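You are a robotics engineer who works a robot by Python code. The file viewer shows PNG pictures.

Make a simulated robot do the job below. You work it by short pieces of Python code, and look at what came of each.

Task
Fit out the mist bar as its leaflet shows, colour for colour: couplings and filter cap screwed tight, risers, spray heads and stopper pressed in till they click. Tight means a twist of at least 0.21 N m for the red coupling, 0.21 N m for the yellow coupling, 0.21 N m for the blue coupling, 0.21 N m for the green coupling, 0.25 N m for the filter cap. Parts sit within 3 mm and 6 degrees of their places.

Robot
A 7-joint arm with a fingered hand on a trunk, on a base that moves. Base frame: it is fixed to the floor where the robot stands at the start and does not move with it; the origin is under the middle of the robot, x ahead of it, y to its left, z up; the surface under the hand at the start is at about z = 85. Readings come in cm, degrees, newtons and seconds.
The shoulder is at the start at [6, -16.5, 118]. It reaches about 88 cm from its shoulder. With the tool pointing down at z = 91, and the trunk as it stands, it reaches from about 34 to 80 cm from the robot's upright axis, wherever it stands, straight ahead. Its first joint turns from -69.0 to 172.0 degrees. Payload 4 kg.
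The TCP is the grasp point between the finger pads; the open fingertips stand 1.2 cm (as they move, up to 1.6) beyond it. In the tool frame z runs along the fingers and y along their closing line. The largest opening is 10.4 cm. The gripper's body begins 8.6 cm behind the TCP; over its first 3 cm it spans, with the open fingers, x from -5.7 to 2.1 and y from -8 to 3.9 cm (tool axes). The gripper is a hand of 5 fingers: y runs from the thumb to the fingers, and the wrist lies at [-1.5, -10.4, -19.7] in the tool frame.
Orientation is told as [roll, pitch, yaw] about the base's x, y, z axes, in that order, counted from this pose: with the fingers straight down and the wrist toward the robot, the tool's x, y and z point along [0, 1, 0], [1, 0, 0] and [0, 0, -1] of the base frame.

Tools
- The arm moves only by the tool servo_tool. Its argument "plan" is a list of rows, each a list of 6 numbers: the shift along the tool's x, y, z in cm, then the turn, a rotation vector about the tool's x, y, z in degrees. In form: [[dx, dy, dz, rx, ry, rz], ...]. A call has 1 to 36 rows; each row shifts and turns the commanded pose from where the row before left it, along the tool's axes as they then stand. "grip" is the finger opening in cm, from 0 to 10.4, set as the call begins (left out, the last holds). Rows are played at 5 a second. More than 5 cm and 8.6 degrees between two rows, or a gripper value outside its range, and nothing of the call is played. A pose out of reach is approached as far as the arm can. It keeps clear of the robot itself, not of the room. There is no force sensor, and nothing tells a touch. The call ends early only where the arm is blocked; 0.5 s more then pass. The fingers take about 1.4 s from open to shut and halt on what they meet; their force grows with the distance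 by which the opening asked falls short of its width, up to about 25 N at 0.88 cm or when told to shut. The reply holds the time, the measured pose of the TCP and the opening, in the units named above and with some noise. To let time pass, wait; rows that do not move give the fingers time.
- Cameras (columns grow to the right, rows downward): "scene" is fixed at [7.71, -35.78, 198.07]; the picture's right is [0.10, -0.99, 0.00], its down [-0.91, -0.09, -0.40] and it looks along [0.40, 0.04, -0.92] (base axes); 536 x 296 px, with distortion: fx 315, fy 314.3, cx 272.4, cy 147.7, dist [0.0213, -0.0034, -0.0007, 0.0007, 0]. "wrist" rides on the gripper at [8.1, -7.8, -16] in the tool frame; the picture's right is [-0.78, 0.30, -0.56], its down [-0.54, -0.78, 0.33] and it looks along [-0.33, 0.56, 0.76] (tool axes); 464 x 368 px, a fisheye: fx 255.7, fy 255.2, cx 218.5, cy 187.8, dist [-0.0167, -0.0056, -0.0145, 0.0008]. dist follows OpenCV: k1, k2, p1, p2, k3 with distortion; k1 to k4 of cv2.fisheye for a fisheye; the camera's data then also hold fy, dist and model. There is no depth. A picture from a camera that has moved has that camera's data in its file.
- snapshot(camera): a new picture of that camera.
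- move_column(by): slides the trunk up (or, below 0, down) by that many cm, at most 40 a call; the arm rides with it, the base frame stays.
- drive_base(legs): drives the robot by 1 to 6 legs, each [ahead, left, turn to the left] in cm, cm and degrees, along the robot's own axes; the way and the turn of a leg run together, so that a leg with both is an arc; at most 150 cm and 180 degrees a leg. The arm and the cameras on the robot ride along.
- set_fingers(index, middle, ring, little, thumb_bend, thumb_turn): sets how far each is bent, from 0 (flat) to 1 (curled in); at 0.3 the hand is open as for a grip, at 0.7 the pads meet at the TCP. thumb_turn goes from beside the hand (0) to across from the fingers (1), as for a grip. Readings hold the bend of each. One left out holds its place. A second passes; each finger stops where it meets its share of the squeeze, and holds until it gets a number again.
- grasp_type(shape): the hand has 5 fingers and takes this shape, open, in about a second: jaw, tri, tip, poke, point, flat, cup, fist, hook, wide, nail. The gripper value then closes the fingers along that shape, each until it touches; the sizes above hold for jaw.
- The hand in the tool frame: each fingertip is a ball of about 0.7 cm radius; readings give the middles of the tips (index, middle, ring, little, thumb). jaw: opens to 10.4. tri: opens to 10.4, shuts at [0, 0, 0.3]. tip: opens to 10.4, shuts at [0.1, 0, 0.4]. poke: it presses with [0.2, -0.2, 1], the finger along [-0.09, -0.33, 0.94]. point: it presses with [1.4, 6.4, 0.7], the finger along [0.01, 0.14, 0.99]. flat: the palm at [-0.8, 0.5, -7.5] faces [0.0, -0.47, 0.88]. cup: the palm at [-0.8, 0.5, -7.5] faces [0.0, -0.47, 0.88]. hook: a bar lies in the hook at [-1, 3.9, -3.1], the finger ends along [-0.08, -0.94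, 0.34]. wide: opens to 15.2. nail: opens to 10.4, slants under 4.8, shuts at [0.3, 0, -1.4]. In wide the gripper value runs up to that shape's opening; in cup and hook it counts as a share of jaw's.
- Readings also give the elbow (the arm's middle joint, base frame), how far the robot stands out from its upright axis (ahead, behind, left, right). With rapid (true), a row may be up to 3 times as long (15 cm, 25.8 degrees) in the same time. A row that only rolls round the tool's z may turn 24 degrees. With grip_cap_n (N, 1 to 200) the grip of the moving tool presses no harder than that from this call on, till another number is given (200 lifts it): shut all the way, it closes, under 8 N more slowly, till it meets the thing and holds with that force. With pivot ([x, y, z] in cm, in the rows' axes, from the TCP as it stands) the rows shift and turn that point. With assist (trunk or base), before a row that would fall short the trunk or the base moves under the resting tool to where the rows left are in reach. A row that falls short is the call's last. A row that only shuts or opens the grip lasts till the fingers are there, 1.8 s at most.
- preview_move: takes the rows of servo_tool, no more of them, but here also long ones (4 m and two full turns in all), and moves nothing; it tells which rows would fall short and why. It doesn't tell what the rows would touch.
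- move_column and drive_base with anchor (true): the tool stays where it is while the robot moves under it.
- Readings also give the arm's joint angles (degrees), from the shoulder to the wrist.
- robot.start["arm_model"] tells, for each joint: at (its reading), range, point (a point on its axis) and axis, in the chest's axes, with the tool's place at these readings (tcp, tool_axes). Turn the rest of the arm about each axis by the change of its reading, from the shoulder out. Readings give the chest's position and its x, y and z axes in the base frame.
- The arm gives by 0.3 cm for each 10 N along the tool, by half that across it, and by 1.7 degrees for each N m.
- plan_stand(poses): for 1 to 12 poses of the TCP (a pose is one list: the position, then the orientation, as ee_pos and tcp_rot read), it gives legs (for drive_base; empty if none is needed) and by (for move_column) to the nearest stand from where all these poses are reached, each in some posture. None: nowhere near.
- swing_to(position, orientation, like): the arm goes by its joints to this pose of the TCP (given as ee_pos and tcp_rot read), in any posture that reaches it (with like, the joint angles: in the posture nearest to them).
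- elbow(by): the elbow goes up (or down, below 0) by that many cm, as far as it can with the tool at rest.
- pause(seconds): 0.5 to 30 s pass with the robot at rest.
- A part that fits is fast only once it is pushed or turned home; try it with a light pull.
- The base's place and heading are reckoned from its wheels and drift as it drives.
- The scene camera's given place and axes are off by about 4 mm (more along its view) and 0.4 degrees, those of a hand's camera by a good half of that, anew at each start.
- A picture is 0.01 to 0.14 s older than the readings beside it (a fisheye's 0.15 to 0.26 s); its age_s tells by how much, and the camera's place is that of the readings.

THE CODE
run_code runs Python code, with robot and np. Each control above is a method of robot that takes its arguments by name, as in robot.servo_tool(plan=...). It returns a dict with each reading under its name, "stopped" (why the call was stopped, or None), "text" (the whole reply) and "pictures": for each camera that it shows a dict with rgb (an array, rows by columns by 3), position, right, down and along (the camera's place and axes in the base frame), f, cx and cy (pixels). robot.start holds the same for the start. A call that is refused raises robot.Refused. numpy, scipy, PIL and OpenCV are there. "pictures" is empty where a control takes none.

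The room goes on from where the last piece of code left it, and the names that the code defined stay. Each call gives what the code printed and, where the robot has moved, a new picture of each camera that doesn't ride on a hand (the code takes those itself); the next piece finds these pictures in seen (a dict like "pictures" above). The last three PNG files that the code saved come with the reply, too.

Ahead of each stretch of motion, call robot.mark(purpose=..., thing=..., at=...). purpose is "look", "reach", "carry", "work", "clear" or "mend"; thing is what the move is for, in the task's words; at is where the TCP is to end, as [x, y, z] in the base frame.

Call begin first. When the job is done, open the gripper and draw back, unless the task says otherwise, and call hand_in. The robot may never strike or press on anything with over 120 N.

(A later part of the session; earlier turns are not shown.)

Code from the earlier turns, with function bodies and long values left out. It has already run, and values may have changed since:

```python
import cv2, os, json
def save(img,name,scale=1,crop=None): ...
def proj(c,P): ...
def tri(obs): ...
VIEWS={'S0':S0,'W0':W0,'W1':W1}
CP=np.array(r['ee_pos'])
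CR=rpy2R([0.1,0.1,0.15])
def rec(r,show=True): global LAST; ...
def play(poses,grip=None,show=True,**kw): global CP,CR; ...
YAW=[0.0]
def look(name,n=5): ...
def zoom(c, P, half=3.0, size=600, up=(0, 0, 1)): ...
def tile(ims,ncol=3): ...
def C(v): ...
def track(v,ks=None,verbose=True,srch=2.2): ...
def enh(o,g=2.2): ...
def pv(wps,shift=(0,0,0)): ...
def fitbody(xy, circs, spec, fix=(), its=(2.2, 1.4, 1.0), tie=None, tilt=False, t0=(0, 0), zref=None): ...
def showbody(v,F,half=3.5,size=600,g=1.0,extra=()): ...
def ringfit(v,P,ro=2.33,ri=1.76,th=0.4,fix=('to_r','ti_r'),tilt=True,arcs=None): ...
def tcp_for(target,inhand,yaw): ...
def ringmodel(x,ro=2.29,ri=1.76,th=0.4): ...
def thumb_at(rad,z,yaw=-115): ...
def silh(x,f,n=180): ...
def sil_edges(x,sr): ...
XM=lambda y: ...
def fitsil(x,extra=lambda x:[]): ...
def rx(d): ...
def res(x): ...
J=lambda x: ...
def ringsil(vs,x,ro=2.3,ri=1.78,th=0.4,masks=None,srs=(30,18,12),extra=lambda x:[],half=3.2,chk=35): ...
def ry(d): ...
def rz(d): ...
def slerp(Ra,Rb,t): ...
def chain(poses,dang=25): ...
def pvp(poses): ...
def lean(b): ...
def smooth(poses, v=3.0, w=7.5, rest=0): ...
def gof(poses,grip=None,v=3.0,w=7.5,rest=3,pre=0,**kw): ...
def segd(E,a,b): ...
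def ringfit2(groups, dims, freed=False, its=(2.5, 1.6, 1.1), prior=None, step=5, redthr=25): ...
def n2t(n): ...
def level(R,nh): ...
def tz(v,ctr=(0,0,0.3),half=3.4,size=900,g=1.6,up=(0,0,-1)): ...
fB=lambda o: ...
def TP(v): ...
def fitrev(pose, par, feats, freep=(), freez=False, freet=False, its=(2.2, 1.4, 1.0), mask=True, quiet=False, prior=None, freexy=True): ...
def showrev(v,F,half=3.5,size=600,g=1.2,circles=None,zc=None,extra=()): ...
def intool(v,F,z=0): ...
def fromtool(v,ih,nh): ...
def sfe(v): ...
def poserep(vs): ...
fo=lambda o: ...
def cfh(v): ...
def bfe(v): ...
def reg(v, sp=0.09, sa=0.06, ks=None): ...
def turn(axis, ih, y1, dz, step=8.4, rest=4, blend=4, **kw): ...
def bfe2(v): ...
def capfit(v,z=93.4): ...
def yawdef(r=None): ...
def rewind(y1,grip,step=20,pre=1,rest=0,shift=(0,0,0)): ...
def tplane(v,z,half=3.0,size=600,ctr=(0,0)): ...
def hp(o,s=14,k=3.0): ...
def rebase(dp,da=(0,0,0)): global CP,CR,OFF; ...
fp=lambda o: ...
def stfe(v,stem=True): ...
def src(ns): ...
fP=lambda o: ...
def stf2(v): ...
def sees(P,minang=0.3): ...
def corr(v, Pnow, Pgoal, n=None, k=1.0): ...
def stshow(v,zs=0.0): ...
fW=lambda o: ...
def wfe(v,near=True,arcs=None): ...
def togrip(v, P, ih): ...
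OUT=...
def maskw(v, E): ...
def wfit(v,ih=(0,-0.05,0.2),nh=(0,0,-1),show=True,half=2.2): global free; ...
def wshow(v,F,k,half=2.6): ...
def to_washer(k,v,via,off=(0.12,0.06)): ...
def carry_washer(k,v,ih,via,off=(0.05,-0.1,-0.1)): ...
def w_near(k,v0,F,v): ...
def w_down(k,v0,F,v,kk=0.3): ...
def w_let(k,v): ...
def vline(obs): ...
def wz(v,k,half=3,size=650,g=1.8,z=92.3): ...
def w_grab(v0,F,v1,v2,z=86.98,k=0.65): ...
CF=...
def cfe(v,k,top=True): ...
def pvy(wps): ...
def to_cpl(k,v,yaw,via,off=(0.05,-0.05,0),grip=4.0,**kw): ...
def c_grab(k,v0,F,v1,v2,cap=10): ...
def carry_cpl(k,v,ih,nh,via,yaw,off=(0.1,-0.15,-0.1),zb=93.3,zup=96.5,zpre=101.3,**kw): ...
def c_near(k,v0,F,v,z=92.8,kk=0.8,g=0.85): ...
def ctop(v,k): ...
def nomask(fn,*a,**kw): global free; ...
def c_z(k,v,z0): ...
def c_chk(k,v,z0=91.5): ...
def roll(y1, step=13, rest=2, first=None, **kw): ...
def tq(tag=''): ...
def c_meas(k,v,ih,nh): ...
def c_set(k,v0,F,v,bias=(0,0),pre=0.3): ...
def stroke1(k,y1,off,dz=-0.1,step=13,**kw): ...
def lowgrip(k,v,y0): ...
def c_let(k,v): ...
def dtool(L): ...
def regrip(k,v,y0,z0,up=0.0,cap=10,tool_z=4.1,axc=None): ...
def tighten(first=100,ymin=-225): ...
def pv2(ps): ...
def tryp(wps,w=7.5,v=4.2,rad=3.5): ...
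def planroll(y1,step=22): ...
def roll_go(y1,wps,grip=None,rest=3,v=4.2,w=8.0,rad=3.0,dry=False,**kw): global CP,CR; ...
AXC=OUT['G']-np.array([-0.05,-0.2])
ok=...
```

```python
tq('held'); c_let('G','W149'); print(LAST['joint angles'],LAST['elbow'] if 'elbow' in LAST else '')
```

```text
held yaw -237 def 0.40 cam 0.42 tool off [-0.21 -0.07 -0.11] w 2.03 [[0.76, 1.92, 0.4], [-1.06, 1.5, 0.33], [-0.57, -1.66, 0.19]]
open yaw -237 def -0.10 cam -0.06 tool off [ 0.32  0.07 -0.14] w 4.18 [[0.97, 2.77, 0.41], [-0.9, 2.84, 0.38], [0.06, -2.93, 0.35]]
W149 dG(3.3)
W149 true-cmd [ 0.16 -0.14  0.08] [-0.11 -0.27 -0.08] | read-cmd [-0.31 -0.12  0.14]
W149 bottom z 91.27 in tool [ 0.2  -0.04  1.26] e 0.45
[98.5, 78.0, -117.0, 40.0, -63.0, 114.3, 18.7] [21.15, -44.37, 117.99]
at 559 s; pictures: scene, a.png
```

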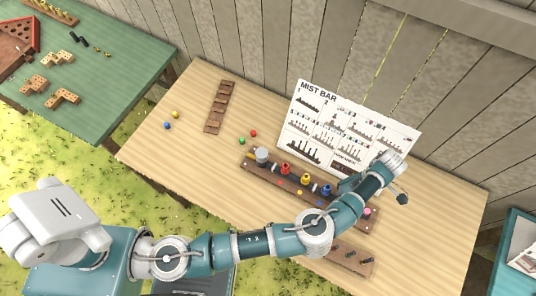

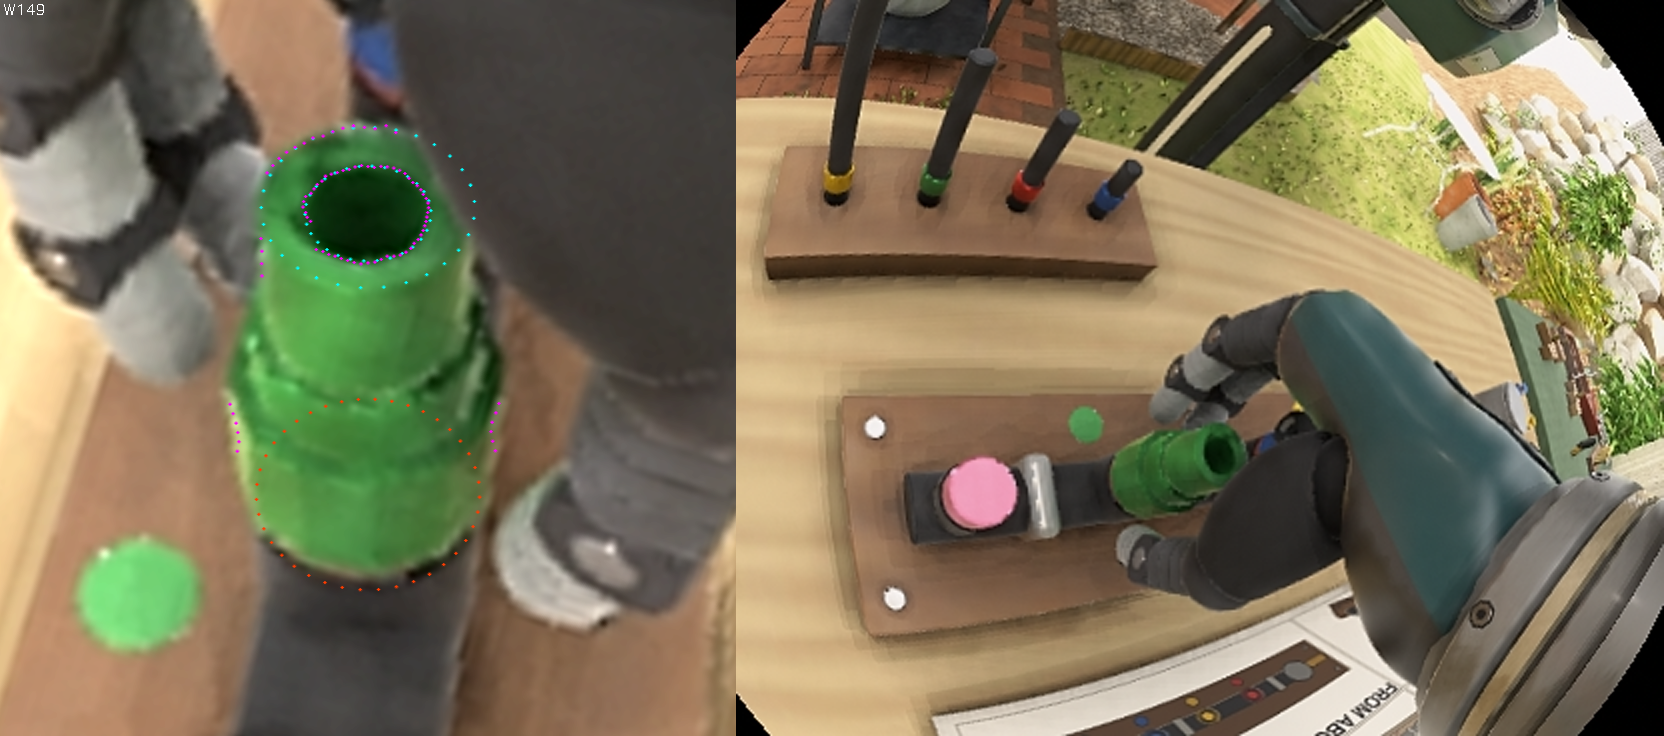

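```python
robot.mark(purpose='work',thing='green coupling',at=[float(OUT['G'][0]),float(OUT['G'][1]),92.6])
rewind(-70,4.2,step=22,pre=1,rest=3)
v='W150'; c=look(v,4); track(v,srch=3); reg(v); poserep([v]); F=c_z('G',v,91.2); ih=intool(v,F,0)[0]; tq('free')
if np.abs(ih[:2]).max()<0.45:
    d=CR@np.array([ih[0],ih[1]-0.04,0])*0.75
    r=play([(CP+d,CR)]*3,grip=0,grip_cap_n=17,show=False); tq('grip')
    roll(YAW[0]-20,step=7,rest=2,show=False); tq()
save(cv2.resize(c['rgb'],None,fx=2,fy=2,interpolation=cv2.INTER_CUBIC),'a.png')
```

```text
t 562.7 pos [37.46, -58.58, 92.57] rot [-0.1, -0.3, -70.2] w 4.18 stopped None | meas-cmd [-0.1  -0.17  0.13] [-0.32 -0.01 -0.2 ]
W150 dY(1.4) dB(1.4)
W150 true-cmd [-0.19 -0.03  0.05] [-0.34  0.04 -0.1 ] | read-cmd [-0.1  -0.17  0.13]
W150 bottom z 91.13 in tool [0.11 0.3  1.36] e 0.38
free yaw -70 def -0.20 cam -0.09 tool off [-0.15  0.12 -0.13] w 4.18 [[0.97, 2.77, 0.41], [-0.9, 2.84, 0.38], [0.06, -2.93, 0.35]]
grip yaw -70 def -0.20 cam -0.15 tool off [-0.25  0.15 -0.03] w 2.33 [[0.93, 1.8, 0.42], [-0.9, 1.89, 0.38], [0.0, -2.26, 0.33]]
 yaw -90 def 0.50 cam 0.54 tool off [ 0.04  0.11 -0.08] w 2.03 [[0.95, 1.52, 0.4], [-0.83, 1.87, 0.43], [-0.53, -2.01, 0.28]]
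at 565 s; pictures: scene, a.png
```

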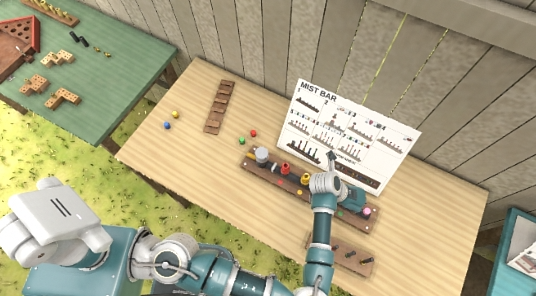

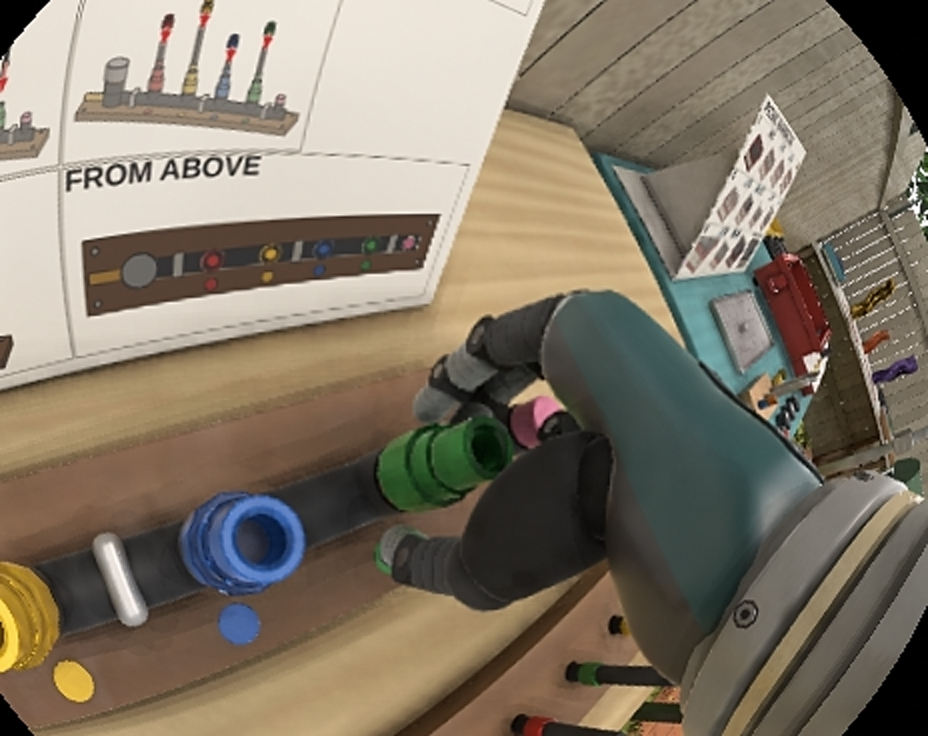

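```python
c_let('G','W151')
VS=['W149','W136','W123','W104','W100','W95','W41']
ims=[]
for v in VS+['S0']:
    c=C(v); o,f,_=zoom(c,np.array([20.7,-56.7,92.]),11,480); cv2.putText(o,v,(3,14),0,0.5,(255,255,255),1); ims.append(o); print(v,np.round(c['position'],1))
save(tile(ims,4),'b.png')
```

```text
open yaw -90 def -0.40 cam -0.12 tool off [-0.16  0.16 -0.11] w 4.26 [[0.82, 2.8, 0.41], [-0.82, 2.78, 0.32], [-0.06, -2.96, 0.23]]
W151 sc3(0.6) sc4(0.9)
W151 true-cmd [-0.08 -0.07 -0.01] [-0.18 -0.03 -0.13] | read-cmd [-0.16 -0.16  0.11]
W151 bottom z 91.08 in tool [-0.05  0.06  1.35] e 0.72
W149 [ 34.9 -69.3 108.4]
W136 [ 41.6 -62.3 108.3]
W123 [ 49.3 -53.5 108.4]
W104 [ 49.4 -46.9 111.2]
W100 [ 54.4 -44.7 111.4]
W95 [ 57.4 -33.1 111.6]
W41 [ 61.4 -25.5 110.9]
S0 [  8.  -36.  197.8]
at 567 s; pictures: scene, a.png, b.png
```

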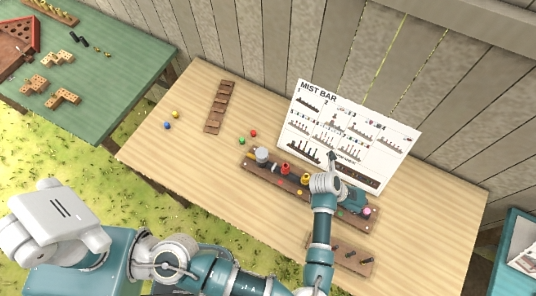

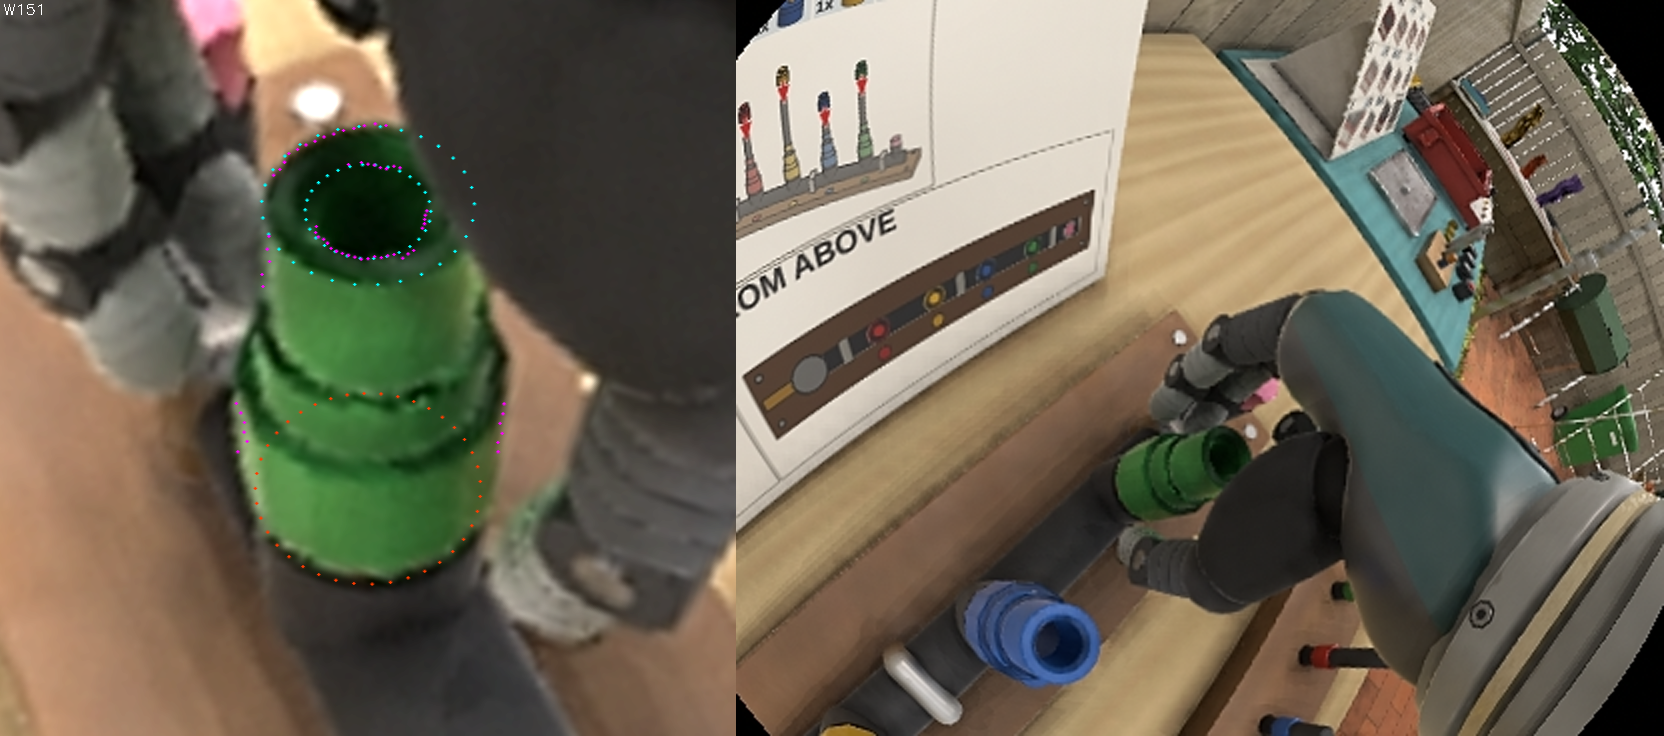

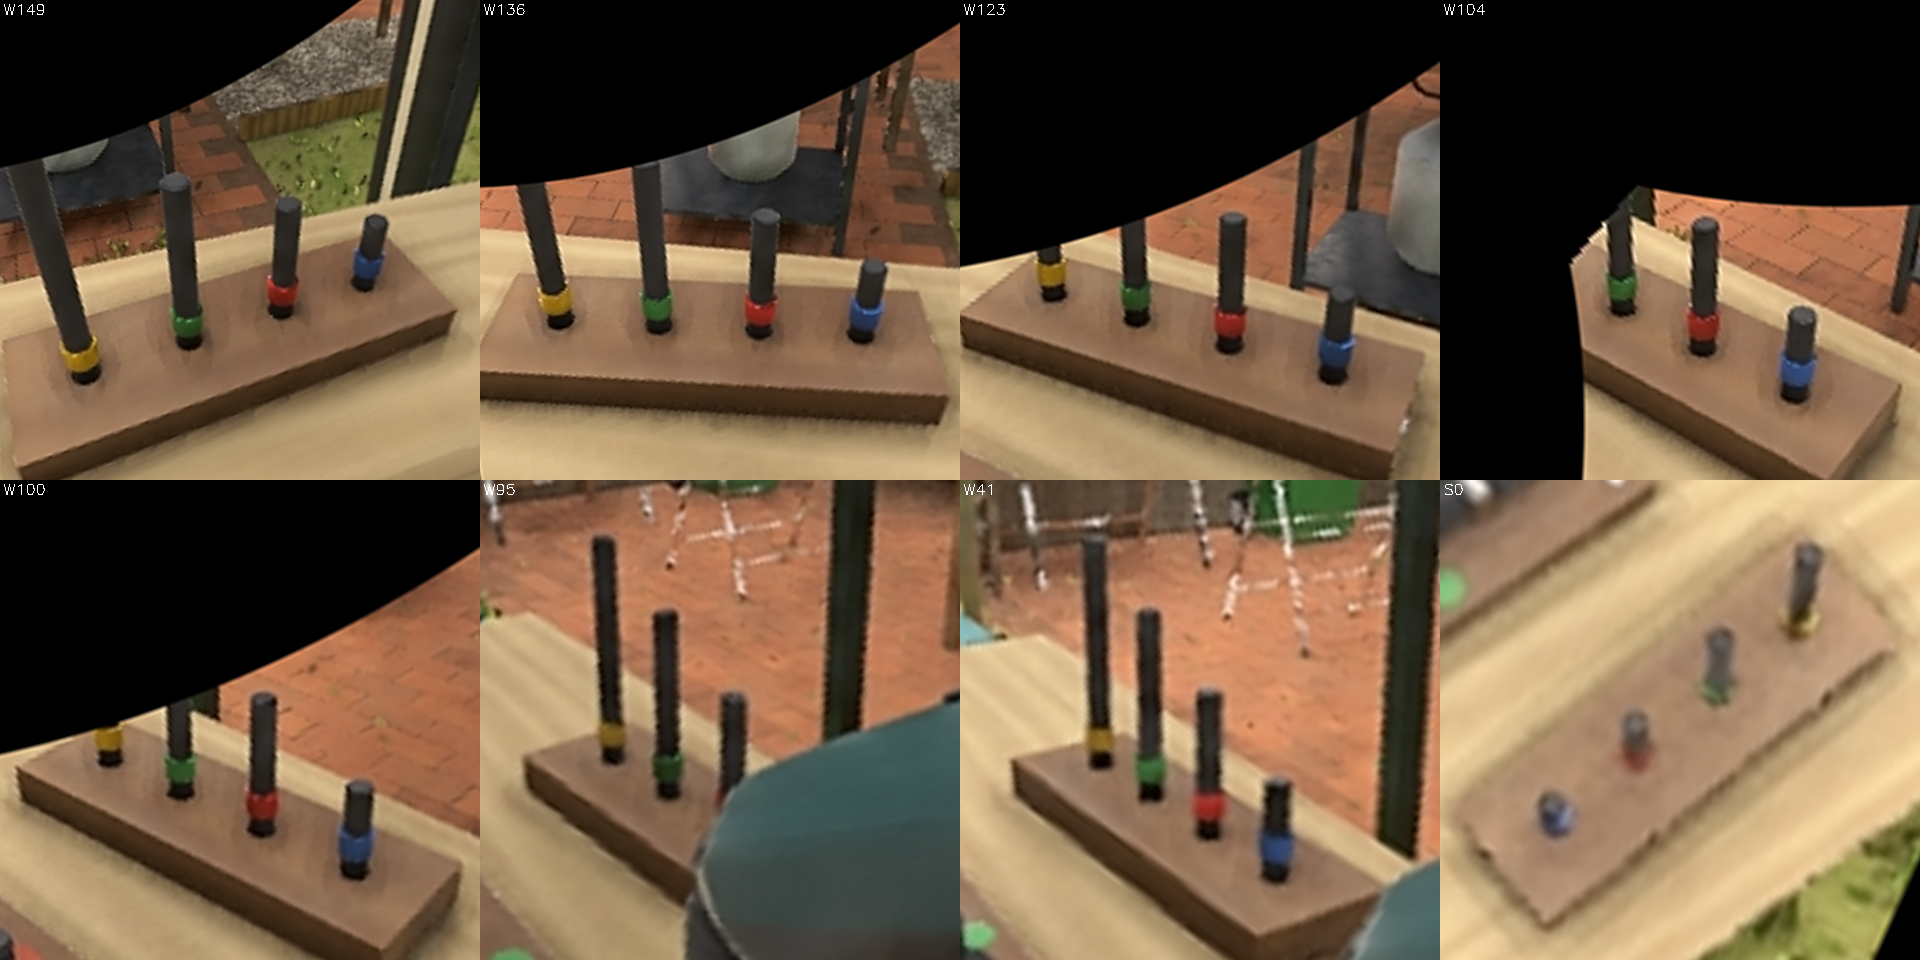

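```python
PK={'W149':dict(cY=(81,358),cG=(187,325),cR=(283,293),cB=(368,266),tG=(175,183),tR=(288,204),tB=(376,220),hY=(87,374),hG=(189,340),hR=(281,311),hB=(364,284)),
'W136':dict(cY=(75,303),cG=(176,307),cR=(281,312),cB=(387,317),tR=(286,216),tB=(394,265),hY=(81,319),hG=(179,324),hR=(280,329),hB=(381,333)),
'W123':dict(cY=(91,273),cG=(175,297),cR=(270,322),cB=(376,353),tR=(273,218),tB=(381,291),hY=(93,292),hG=(177,317),hR=(270,343),hB=(373,375)),
'W104':dict(cG=(181,287),cR=(263,325),cB=(358,370),tR=(266,224),tB=(362,314)),
'W100':dict(cY=(109,260),cG=(180,290),cR=(262,324),cB=(356,363),tR=(263,218),tB=(360,306)),
'W95':dict(cY=(131,257),cG=(188,288),tY=(124,60),tG=(186,134),tR=(254,217)),
'W41':dict(cY=(140,260),cG=(190,290),cR=(249,326),cB=(316,368),tY=(135,60),tG=(189,133),tR=(250,213),tB=(317,302)),
'S0':dict(tB=(112,324),tR=(195,245),tG=(279,161),tY=(366,76))}
INV={v:zoom(C(v),np.array([20.7,-56.7,92.]),11,480)[2] for v in PK}
RP={}
for t in 'hct':
    for k in 'BRGY':
        ob=[(C(v),INV[v](PK[v][t+k])) for v in PK if t+k in PK[v]]
        P,e=tri(ob); RP[t+k]=P; print(t+k,np.round(P,2),np.round(np.linalg.norm(e,axis=1),1))
print(sees(RP['tY']),sees(RP['tG']))
```

```text
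hB [ 23.74 -50.35  87.17] [0.3 0.5 0.1]
hR [ 22.16 -55.09  87.24] [0.7 0.6 0.5]
hG [ 20.55 -59.83  87.25] [0.3 0.4 0.2]
hY [ 19.05 -64.54  87.36] [0.7 0.6 0.4]
cB [ 23.79 -50.33  88.55] [0.6 1.1 0.7 0.3 1.2 0.3]
cR [ 22.19 -55.08  88.57] [0.5 1.1 0.3 0.2 0.5 0.4]
cG [ 20.55 -59.86  88.52] [1.1 0.8 0.3 0.3 0.2 0.4 0.5]
cY [ 18.94 -64.58  88.47] [0.6 0.8 0.3 0.2 0.2 0.5]
tB [ 23.68 -50.39  91.54] [0.1 0.3 0.6 0.5 0.2 0.1 0.1]
tR [ 22.07 -55.08  93.97] [0.2 0.6 0.4 0.3 0.6 0.  0.1 0.1]
tG [ 20.51 -59.77  96.48] [0.3 0.2 0.1 0.1]
tY [ 18.97 -64.41  99.  ] [0.3 0.3 0. ]
[('W9', 59.8, 11, 45), ('W10', 59.6, 10, 45), ('W11', 59.5, 10, 45), ('W11b', 59.5, 10, 45), ('W12', 58.0, 13, 42), ('W13', 58.2, 13, 42), ('W14', 58.4, 11, 42), ('W14b', 58.3, 11, 42), ('W15', 61.1, 10, 43), ('W19', 56.7, 14, 54), ('W20', 56.6, 13, 54), ('W21', 56.3, 12, 54), ('W32', 58.7, 13, 42), ('W40', 58.7, 12, 43), ('W41', 58.8, 12, 42), ('W88', 75.5, 7, 68), ('W89', 75.5, 5, 68), ('W90', 75.5, 5, 68), ('W95', 51.2, 14, 39), ('W103', 51.8, 14, 41)] [('W9', 56.2, 15, 43), ('W10', 55.8, 13, 43), ('W11', 55.8, 13, 43), ('W11b', 55.8, 13, 43), ('W12', 54.6, 17, 39), ('W13', 54.8, 17, 39), ('W14', 54.8, 15, 39), ('W14b', 54.8, 15, 39), ('W15', 57.5, 13, 40), ('W19', 53.0, 18, 52), ('W20', 52.8, 17, 52), ('W21', 52.4, 16, 52), ('W22', 48.0, 17, 54), ('W24', 48.0, 17, 54), ('W32', 55.3, 17, 39), ('W40', 55.1, 15, 41), ('W41', 55.2, 15, 40), ('W88', 71.0, 9, 68), ('W89', 70.9, 7, 68), ('W90', 70.9, 7, 68), ('W95', 48.0, 18, 36), ('W103', 48.5, 18, 38), ('W149', 21.0, 35, -34)]
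at 567 s; pictures: none, as the robot has not moved
```

```python
RT={'B':91.5,'R':94.0,'G':96.5,'Y':99.0}
RF={}
for k in 'BRGY':
    fe=[]
    for v in ['W149','W136','W123','W104','W100']:
        c=C(v); P=np.r_[RP['c'+k][:2],88.5]
        uv=proj(c,P)
        if not(8<uv[0]<456 and 8<uv[1]<360) or np.hypot(uv[0]-218,uv[1]-188)>255: continue
        zs=[z for z in np.arange(89.8,RT[k]-0.3,0.2) if proj(c,np.r_[P[:2],z])[1]>5 and np.hypot(*(proj(c,np.r_[P[:2],z])-[218,188]))<258]
        if len(zs)>2: fe.append(('s',v,(zs[0]-87,zs[-1]-87),'r',(1,-1),0))
        fe.append(('s',v,(1.3,1.7),'rc',(1,-1),1,CF[k]))
        fe.append(('c',v,'z1','rc',[(-50,50)],1,CF[k]))
        if proj(c,np.r_[P[:2],RT[k]+0.6])[1]>4 and np.hypot(*(proj(c,np.r_[P[:2],RT[k]])-[218,188]))<255: fe.append(('c',v,'zt','rt',[(130,230)],0))
    par=dict(r=0.6,rc=0.75,z1=1.0,zt=RT[k]-87,rt=0.55)
    F=fitrev([*RP['c'+k][:2],87,0,0],par,fe,freep=['r','rc','z1']+(['zt'] if k!='Y' else []),freet=True); RF[k]=F
ims=[]
for k,v in [('B','W136'),('R','W136'),('G','W149'),('Y','W149')]:
    F=RF[k]; ims.append(showrev(v,F,4,480,1.5,zc=3))
for k,v in [('B','W136'),('R','W136'),('G','W149'),('Y','W149')]:
    ims.append(enh(zoom(C(v),np.r_[RP['c'+k][:2],88.6],2.2,480)[0],1.6))
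save(tile(ims,4),'a.png')
save(cv2.resize(VIEWS['W148']['rgb'][:130,:330],None,fx=5,fy=5,interpolation=cv2.INTER_CUBIC),'b.png')
```

```text
pose [ 23.718 -50.39   87.   ] [-0.3 -0.1] sd [0.05 0.03 0.   0.49 0.82] {'r': 0.58, 'rc': 0.72, 'z1': 1.24, 'zt': 4.52} e 0.18 n 280
pose [ 22.088 -55.095  87.   ] [0.  0.4] sd [0.03 0.02 0.   0.22 0.4 ] {'r': 0.58, 'rc': 0.72, 'z1': 1.26, 'zt': 7.04} e 0.29 n 390
pose [ 20.511 -59.836  87.   ] [-0.3 -0.1] sd [0.03 0.02 0.   0.18 0.39] {'r': 0.57, 'rc': 0.7, 'z1': 1.24, 'zt': 9.6} e 0.29 n 268
pose [ 18.788 -64.546  87.   ] [-0.4  0.7] sd [0.07 0.02 0.   0.23 0.73] {'r': 0.58, 'rc': 0.71, 'z1': 1.28} e 0.25 n 183
at 567 s; pictures: a.png, b.png
```

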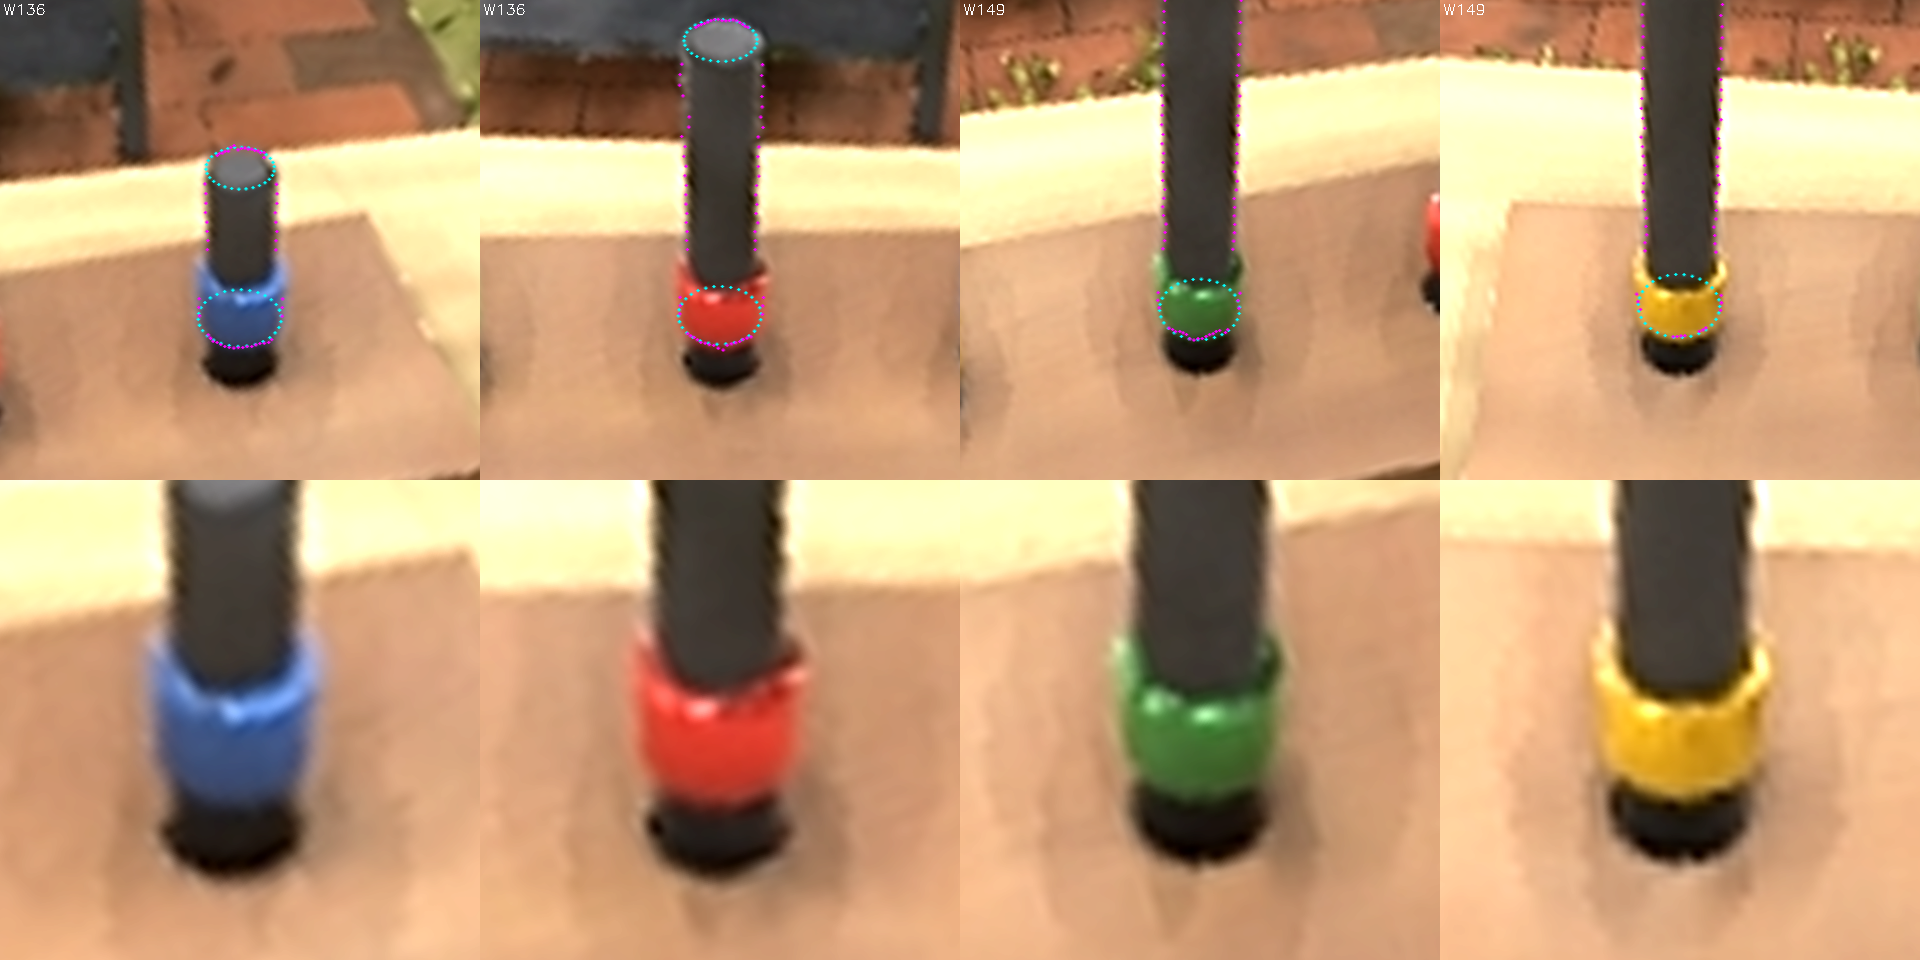

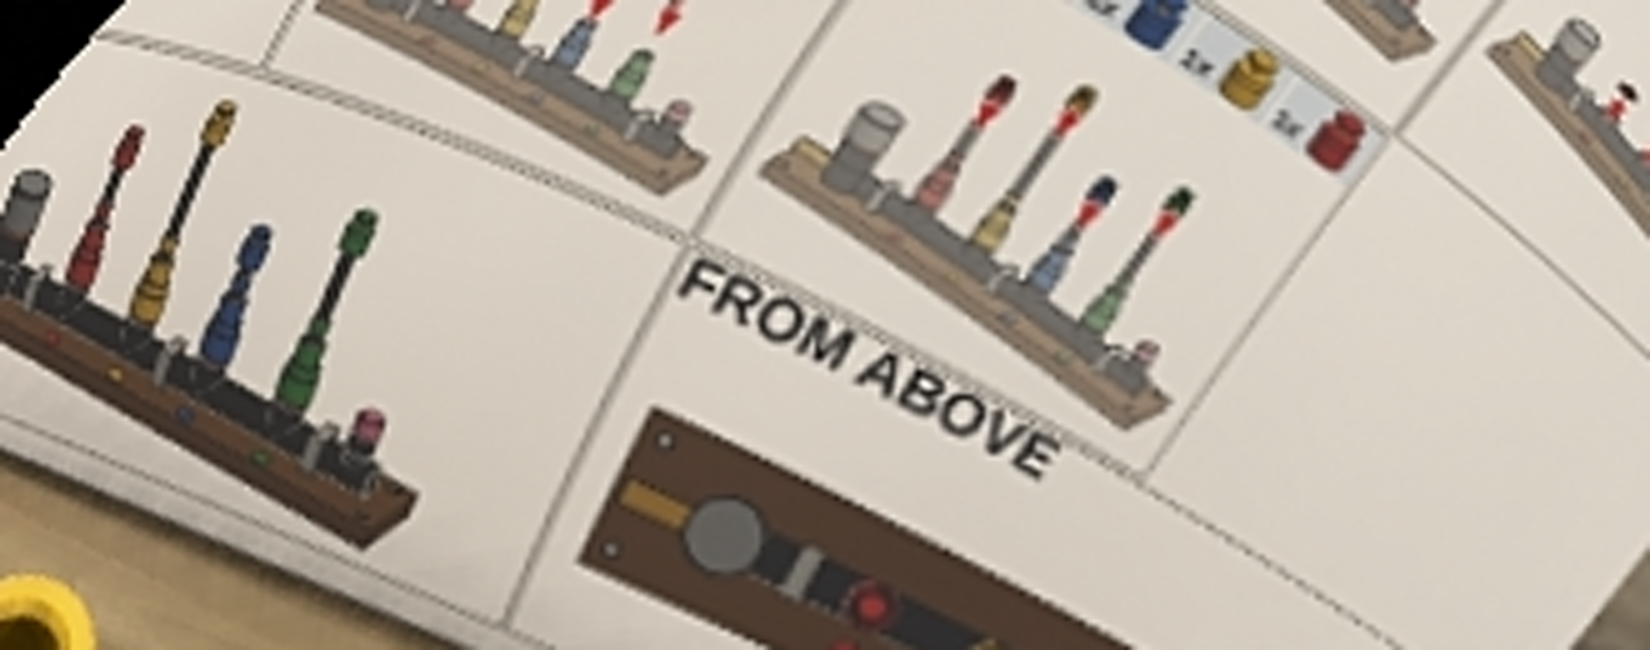

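```python
hb=np.radians(-112.73); UA=np.array([np.cos(hb),np.sin(hb),0]); L0=np.array([58.5,-32.4,85.0]); L1=np.array([72.2,-38.3,111.6]); UV_=L1-L0; UV_-=UA*(UV_@UA); LH=np.linalg.norm(UV_); UV_/=LH
def rect(v,u0,u1,w0,w1,s=60):
    c=C(v); us=np.arange(u0,u1,1/s); ws=np.arange(w1,w0,-1/s); G=L0+us[None,:,None]*UA+ws[:,None,None]*UV_
    uv=proj(c,G).astype(np.float32); return cv2.remap(c['rgb'],uv[...,0],uv[...,1],cv2.INTER_CUBIC)
Pq=L0+UA*9+UV_*7
ss=sorted(sees(Pq),key=lambda t:t[1]); print(ss[:25])
ims=[]
for t in ss[:12]:
    o=np.ascontiguousarray(rect(t[0],1,17,1,13,30)); cv2.putText(o,t[0],(3,14),0,0.5,(255,0,0),1); ims.append(o)
save(tile(ims,4),'a.png')
```

```text
[('W100', 20.8, 77, -145), ('W95', 22.3, 66, 95), ('W103', 22.8, 62, 97), ('W14b', 25.0, 50, 77), ('W14', 25.1, 50, 77), ('W17', 25.8, 28, 65), ('W41', 25.9, 50, 79), ('W110', 25.9, 42, 121), ('W109', 26.0, 42, 121), ('W12', 26.1, 54, 79), ('W13', 26.2, 54, 79), ('W40', 26.2, 49, 81), ('W11', 26.4, 43, 83), ('W11b', 26.4, 43, 83), ('W10', 26.5, 44, 83), ('W32', 26.5, 53, 78), ('W15', 26.6, 44, 75), ('W64', 26.6, 37, 155), ('W108', 26.6, 41, 124), ('W65', 26.7, 37, 155), ('W70', 27.2, 37, 177), ('W71', 27.2, 37, 177), ('W72', 27.2, 37, 177), ('W63', 27.4, 41, 155), ('W76', 27.4, 42, -175)]
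at 567 s; pictures: a.png
```

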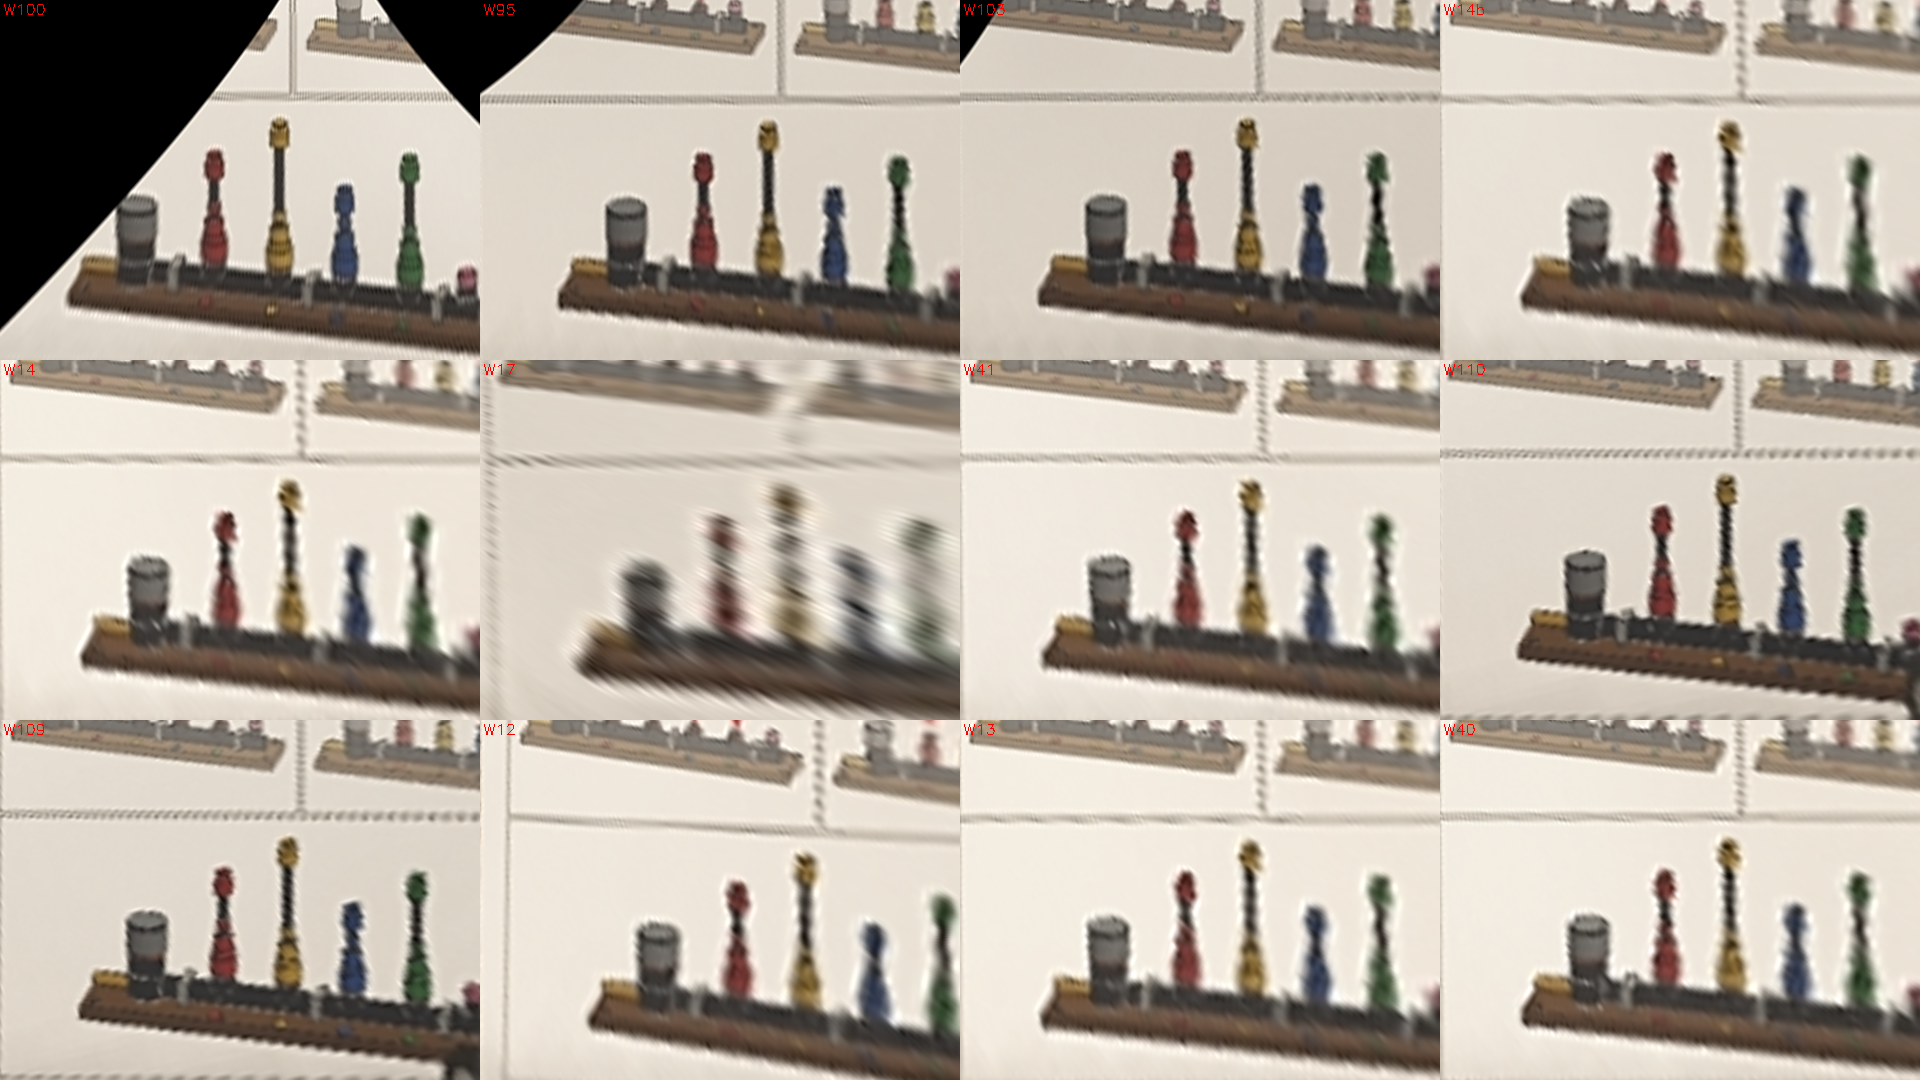

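```python
Pq=L0+UA*11+UV_*7; NL=np.cross(UA,UV_)
cand=[]
for t in sees(Pq):
    c=C(t[0]); d=c['position']-Pq; q=abs(d@NL)/np.linalg.norm(d)
    if t[1]<32 and q>0.7: cand.append((t[1]/q,t[0]))
cand.sort(); print(len(cand),[v for _,v in cand[:50]])
s=80; box=(3,17,2.5,9)
def rect2(v):
    return rect(v,*box,s).astype(np.float32)
ref=None; acc=[]
refv=[v for _,v in cand if rect2(v).min(-1).max()>0 and (rect2(v).sum(-1)<1).mean()<0.001][0]; ref=rect2(refv); g0=cv2.GaussianBlur(ref.mean(-1),(0,0),4)
for _,v in cand[:45]:
    im=rect2(v)
    if (im.sum(-1)<1).mean()>0.002: continue
    g=cv2.GaussianBlur(im.mean(-1),(0,0),4); (dx,dy),_r=cv2.phaseCorrelate(g0,g); W=np.array([[1,0,dx],[0,1,dy],[0,0,1]],np.float32)
    try: cc,W=cv2.findTransformECC(g0,g,W,cv2.MOTION_HOMOGRAPHY,(3,80,1e-6))
    except Exception as e: continue
    if cc>0.975:
        o=cv2.warpPerspective(im,W,im.shape[1::-1],flags=cv2.INTER_CUBIC|cv2.WARP_INVERSE_MAP,borderMode=cv2.BORDER_REPLICATE); acc.append(o*ref.mean()/o.mean())
print(refv,len(acc)); m=np.mean(acc,0); m=m+1.3*(m-cv2.GaussianBlur(m,(0,0),5))
save(cv2.resize(enh(np.clip(m,0,255).astype(np.uint8),1.15),None,fx=1.7,fy=1.7,interpolation=cv2.INTER_CUBIC),'a.png')
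```

```text
49 ['W64', 'W65', 'W71', 'W70', 'W72', 'W73', 'W73b', 'W135', 'W122', 'W63', 'W62', 'W76', 'W75', 'W86', 'W69', 'W74', 'W129', 'W118', 'W120', 'W133', 'W131', 'W116', 'W57', 'W128', 'W119', 'W148', 'W121', 'W56', 'W115', 'W107', 'W117', 'W127', 'W108', 'W55', 'W114', 'W110', 'W109', 'W134', 'W94', 'W132', 'W93', 'W130', 'W54', 'W146', 'W144', 'W142', 'W140', 'W141', 'W21']
W64 25
at 567 s; pictures: a.png
```

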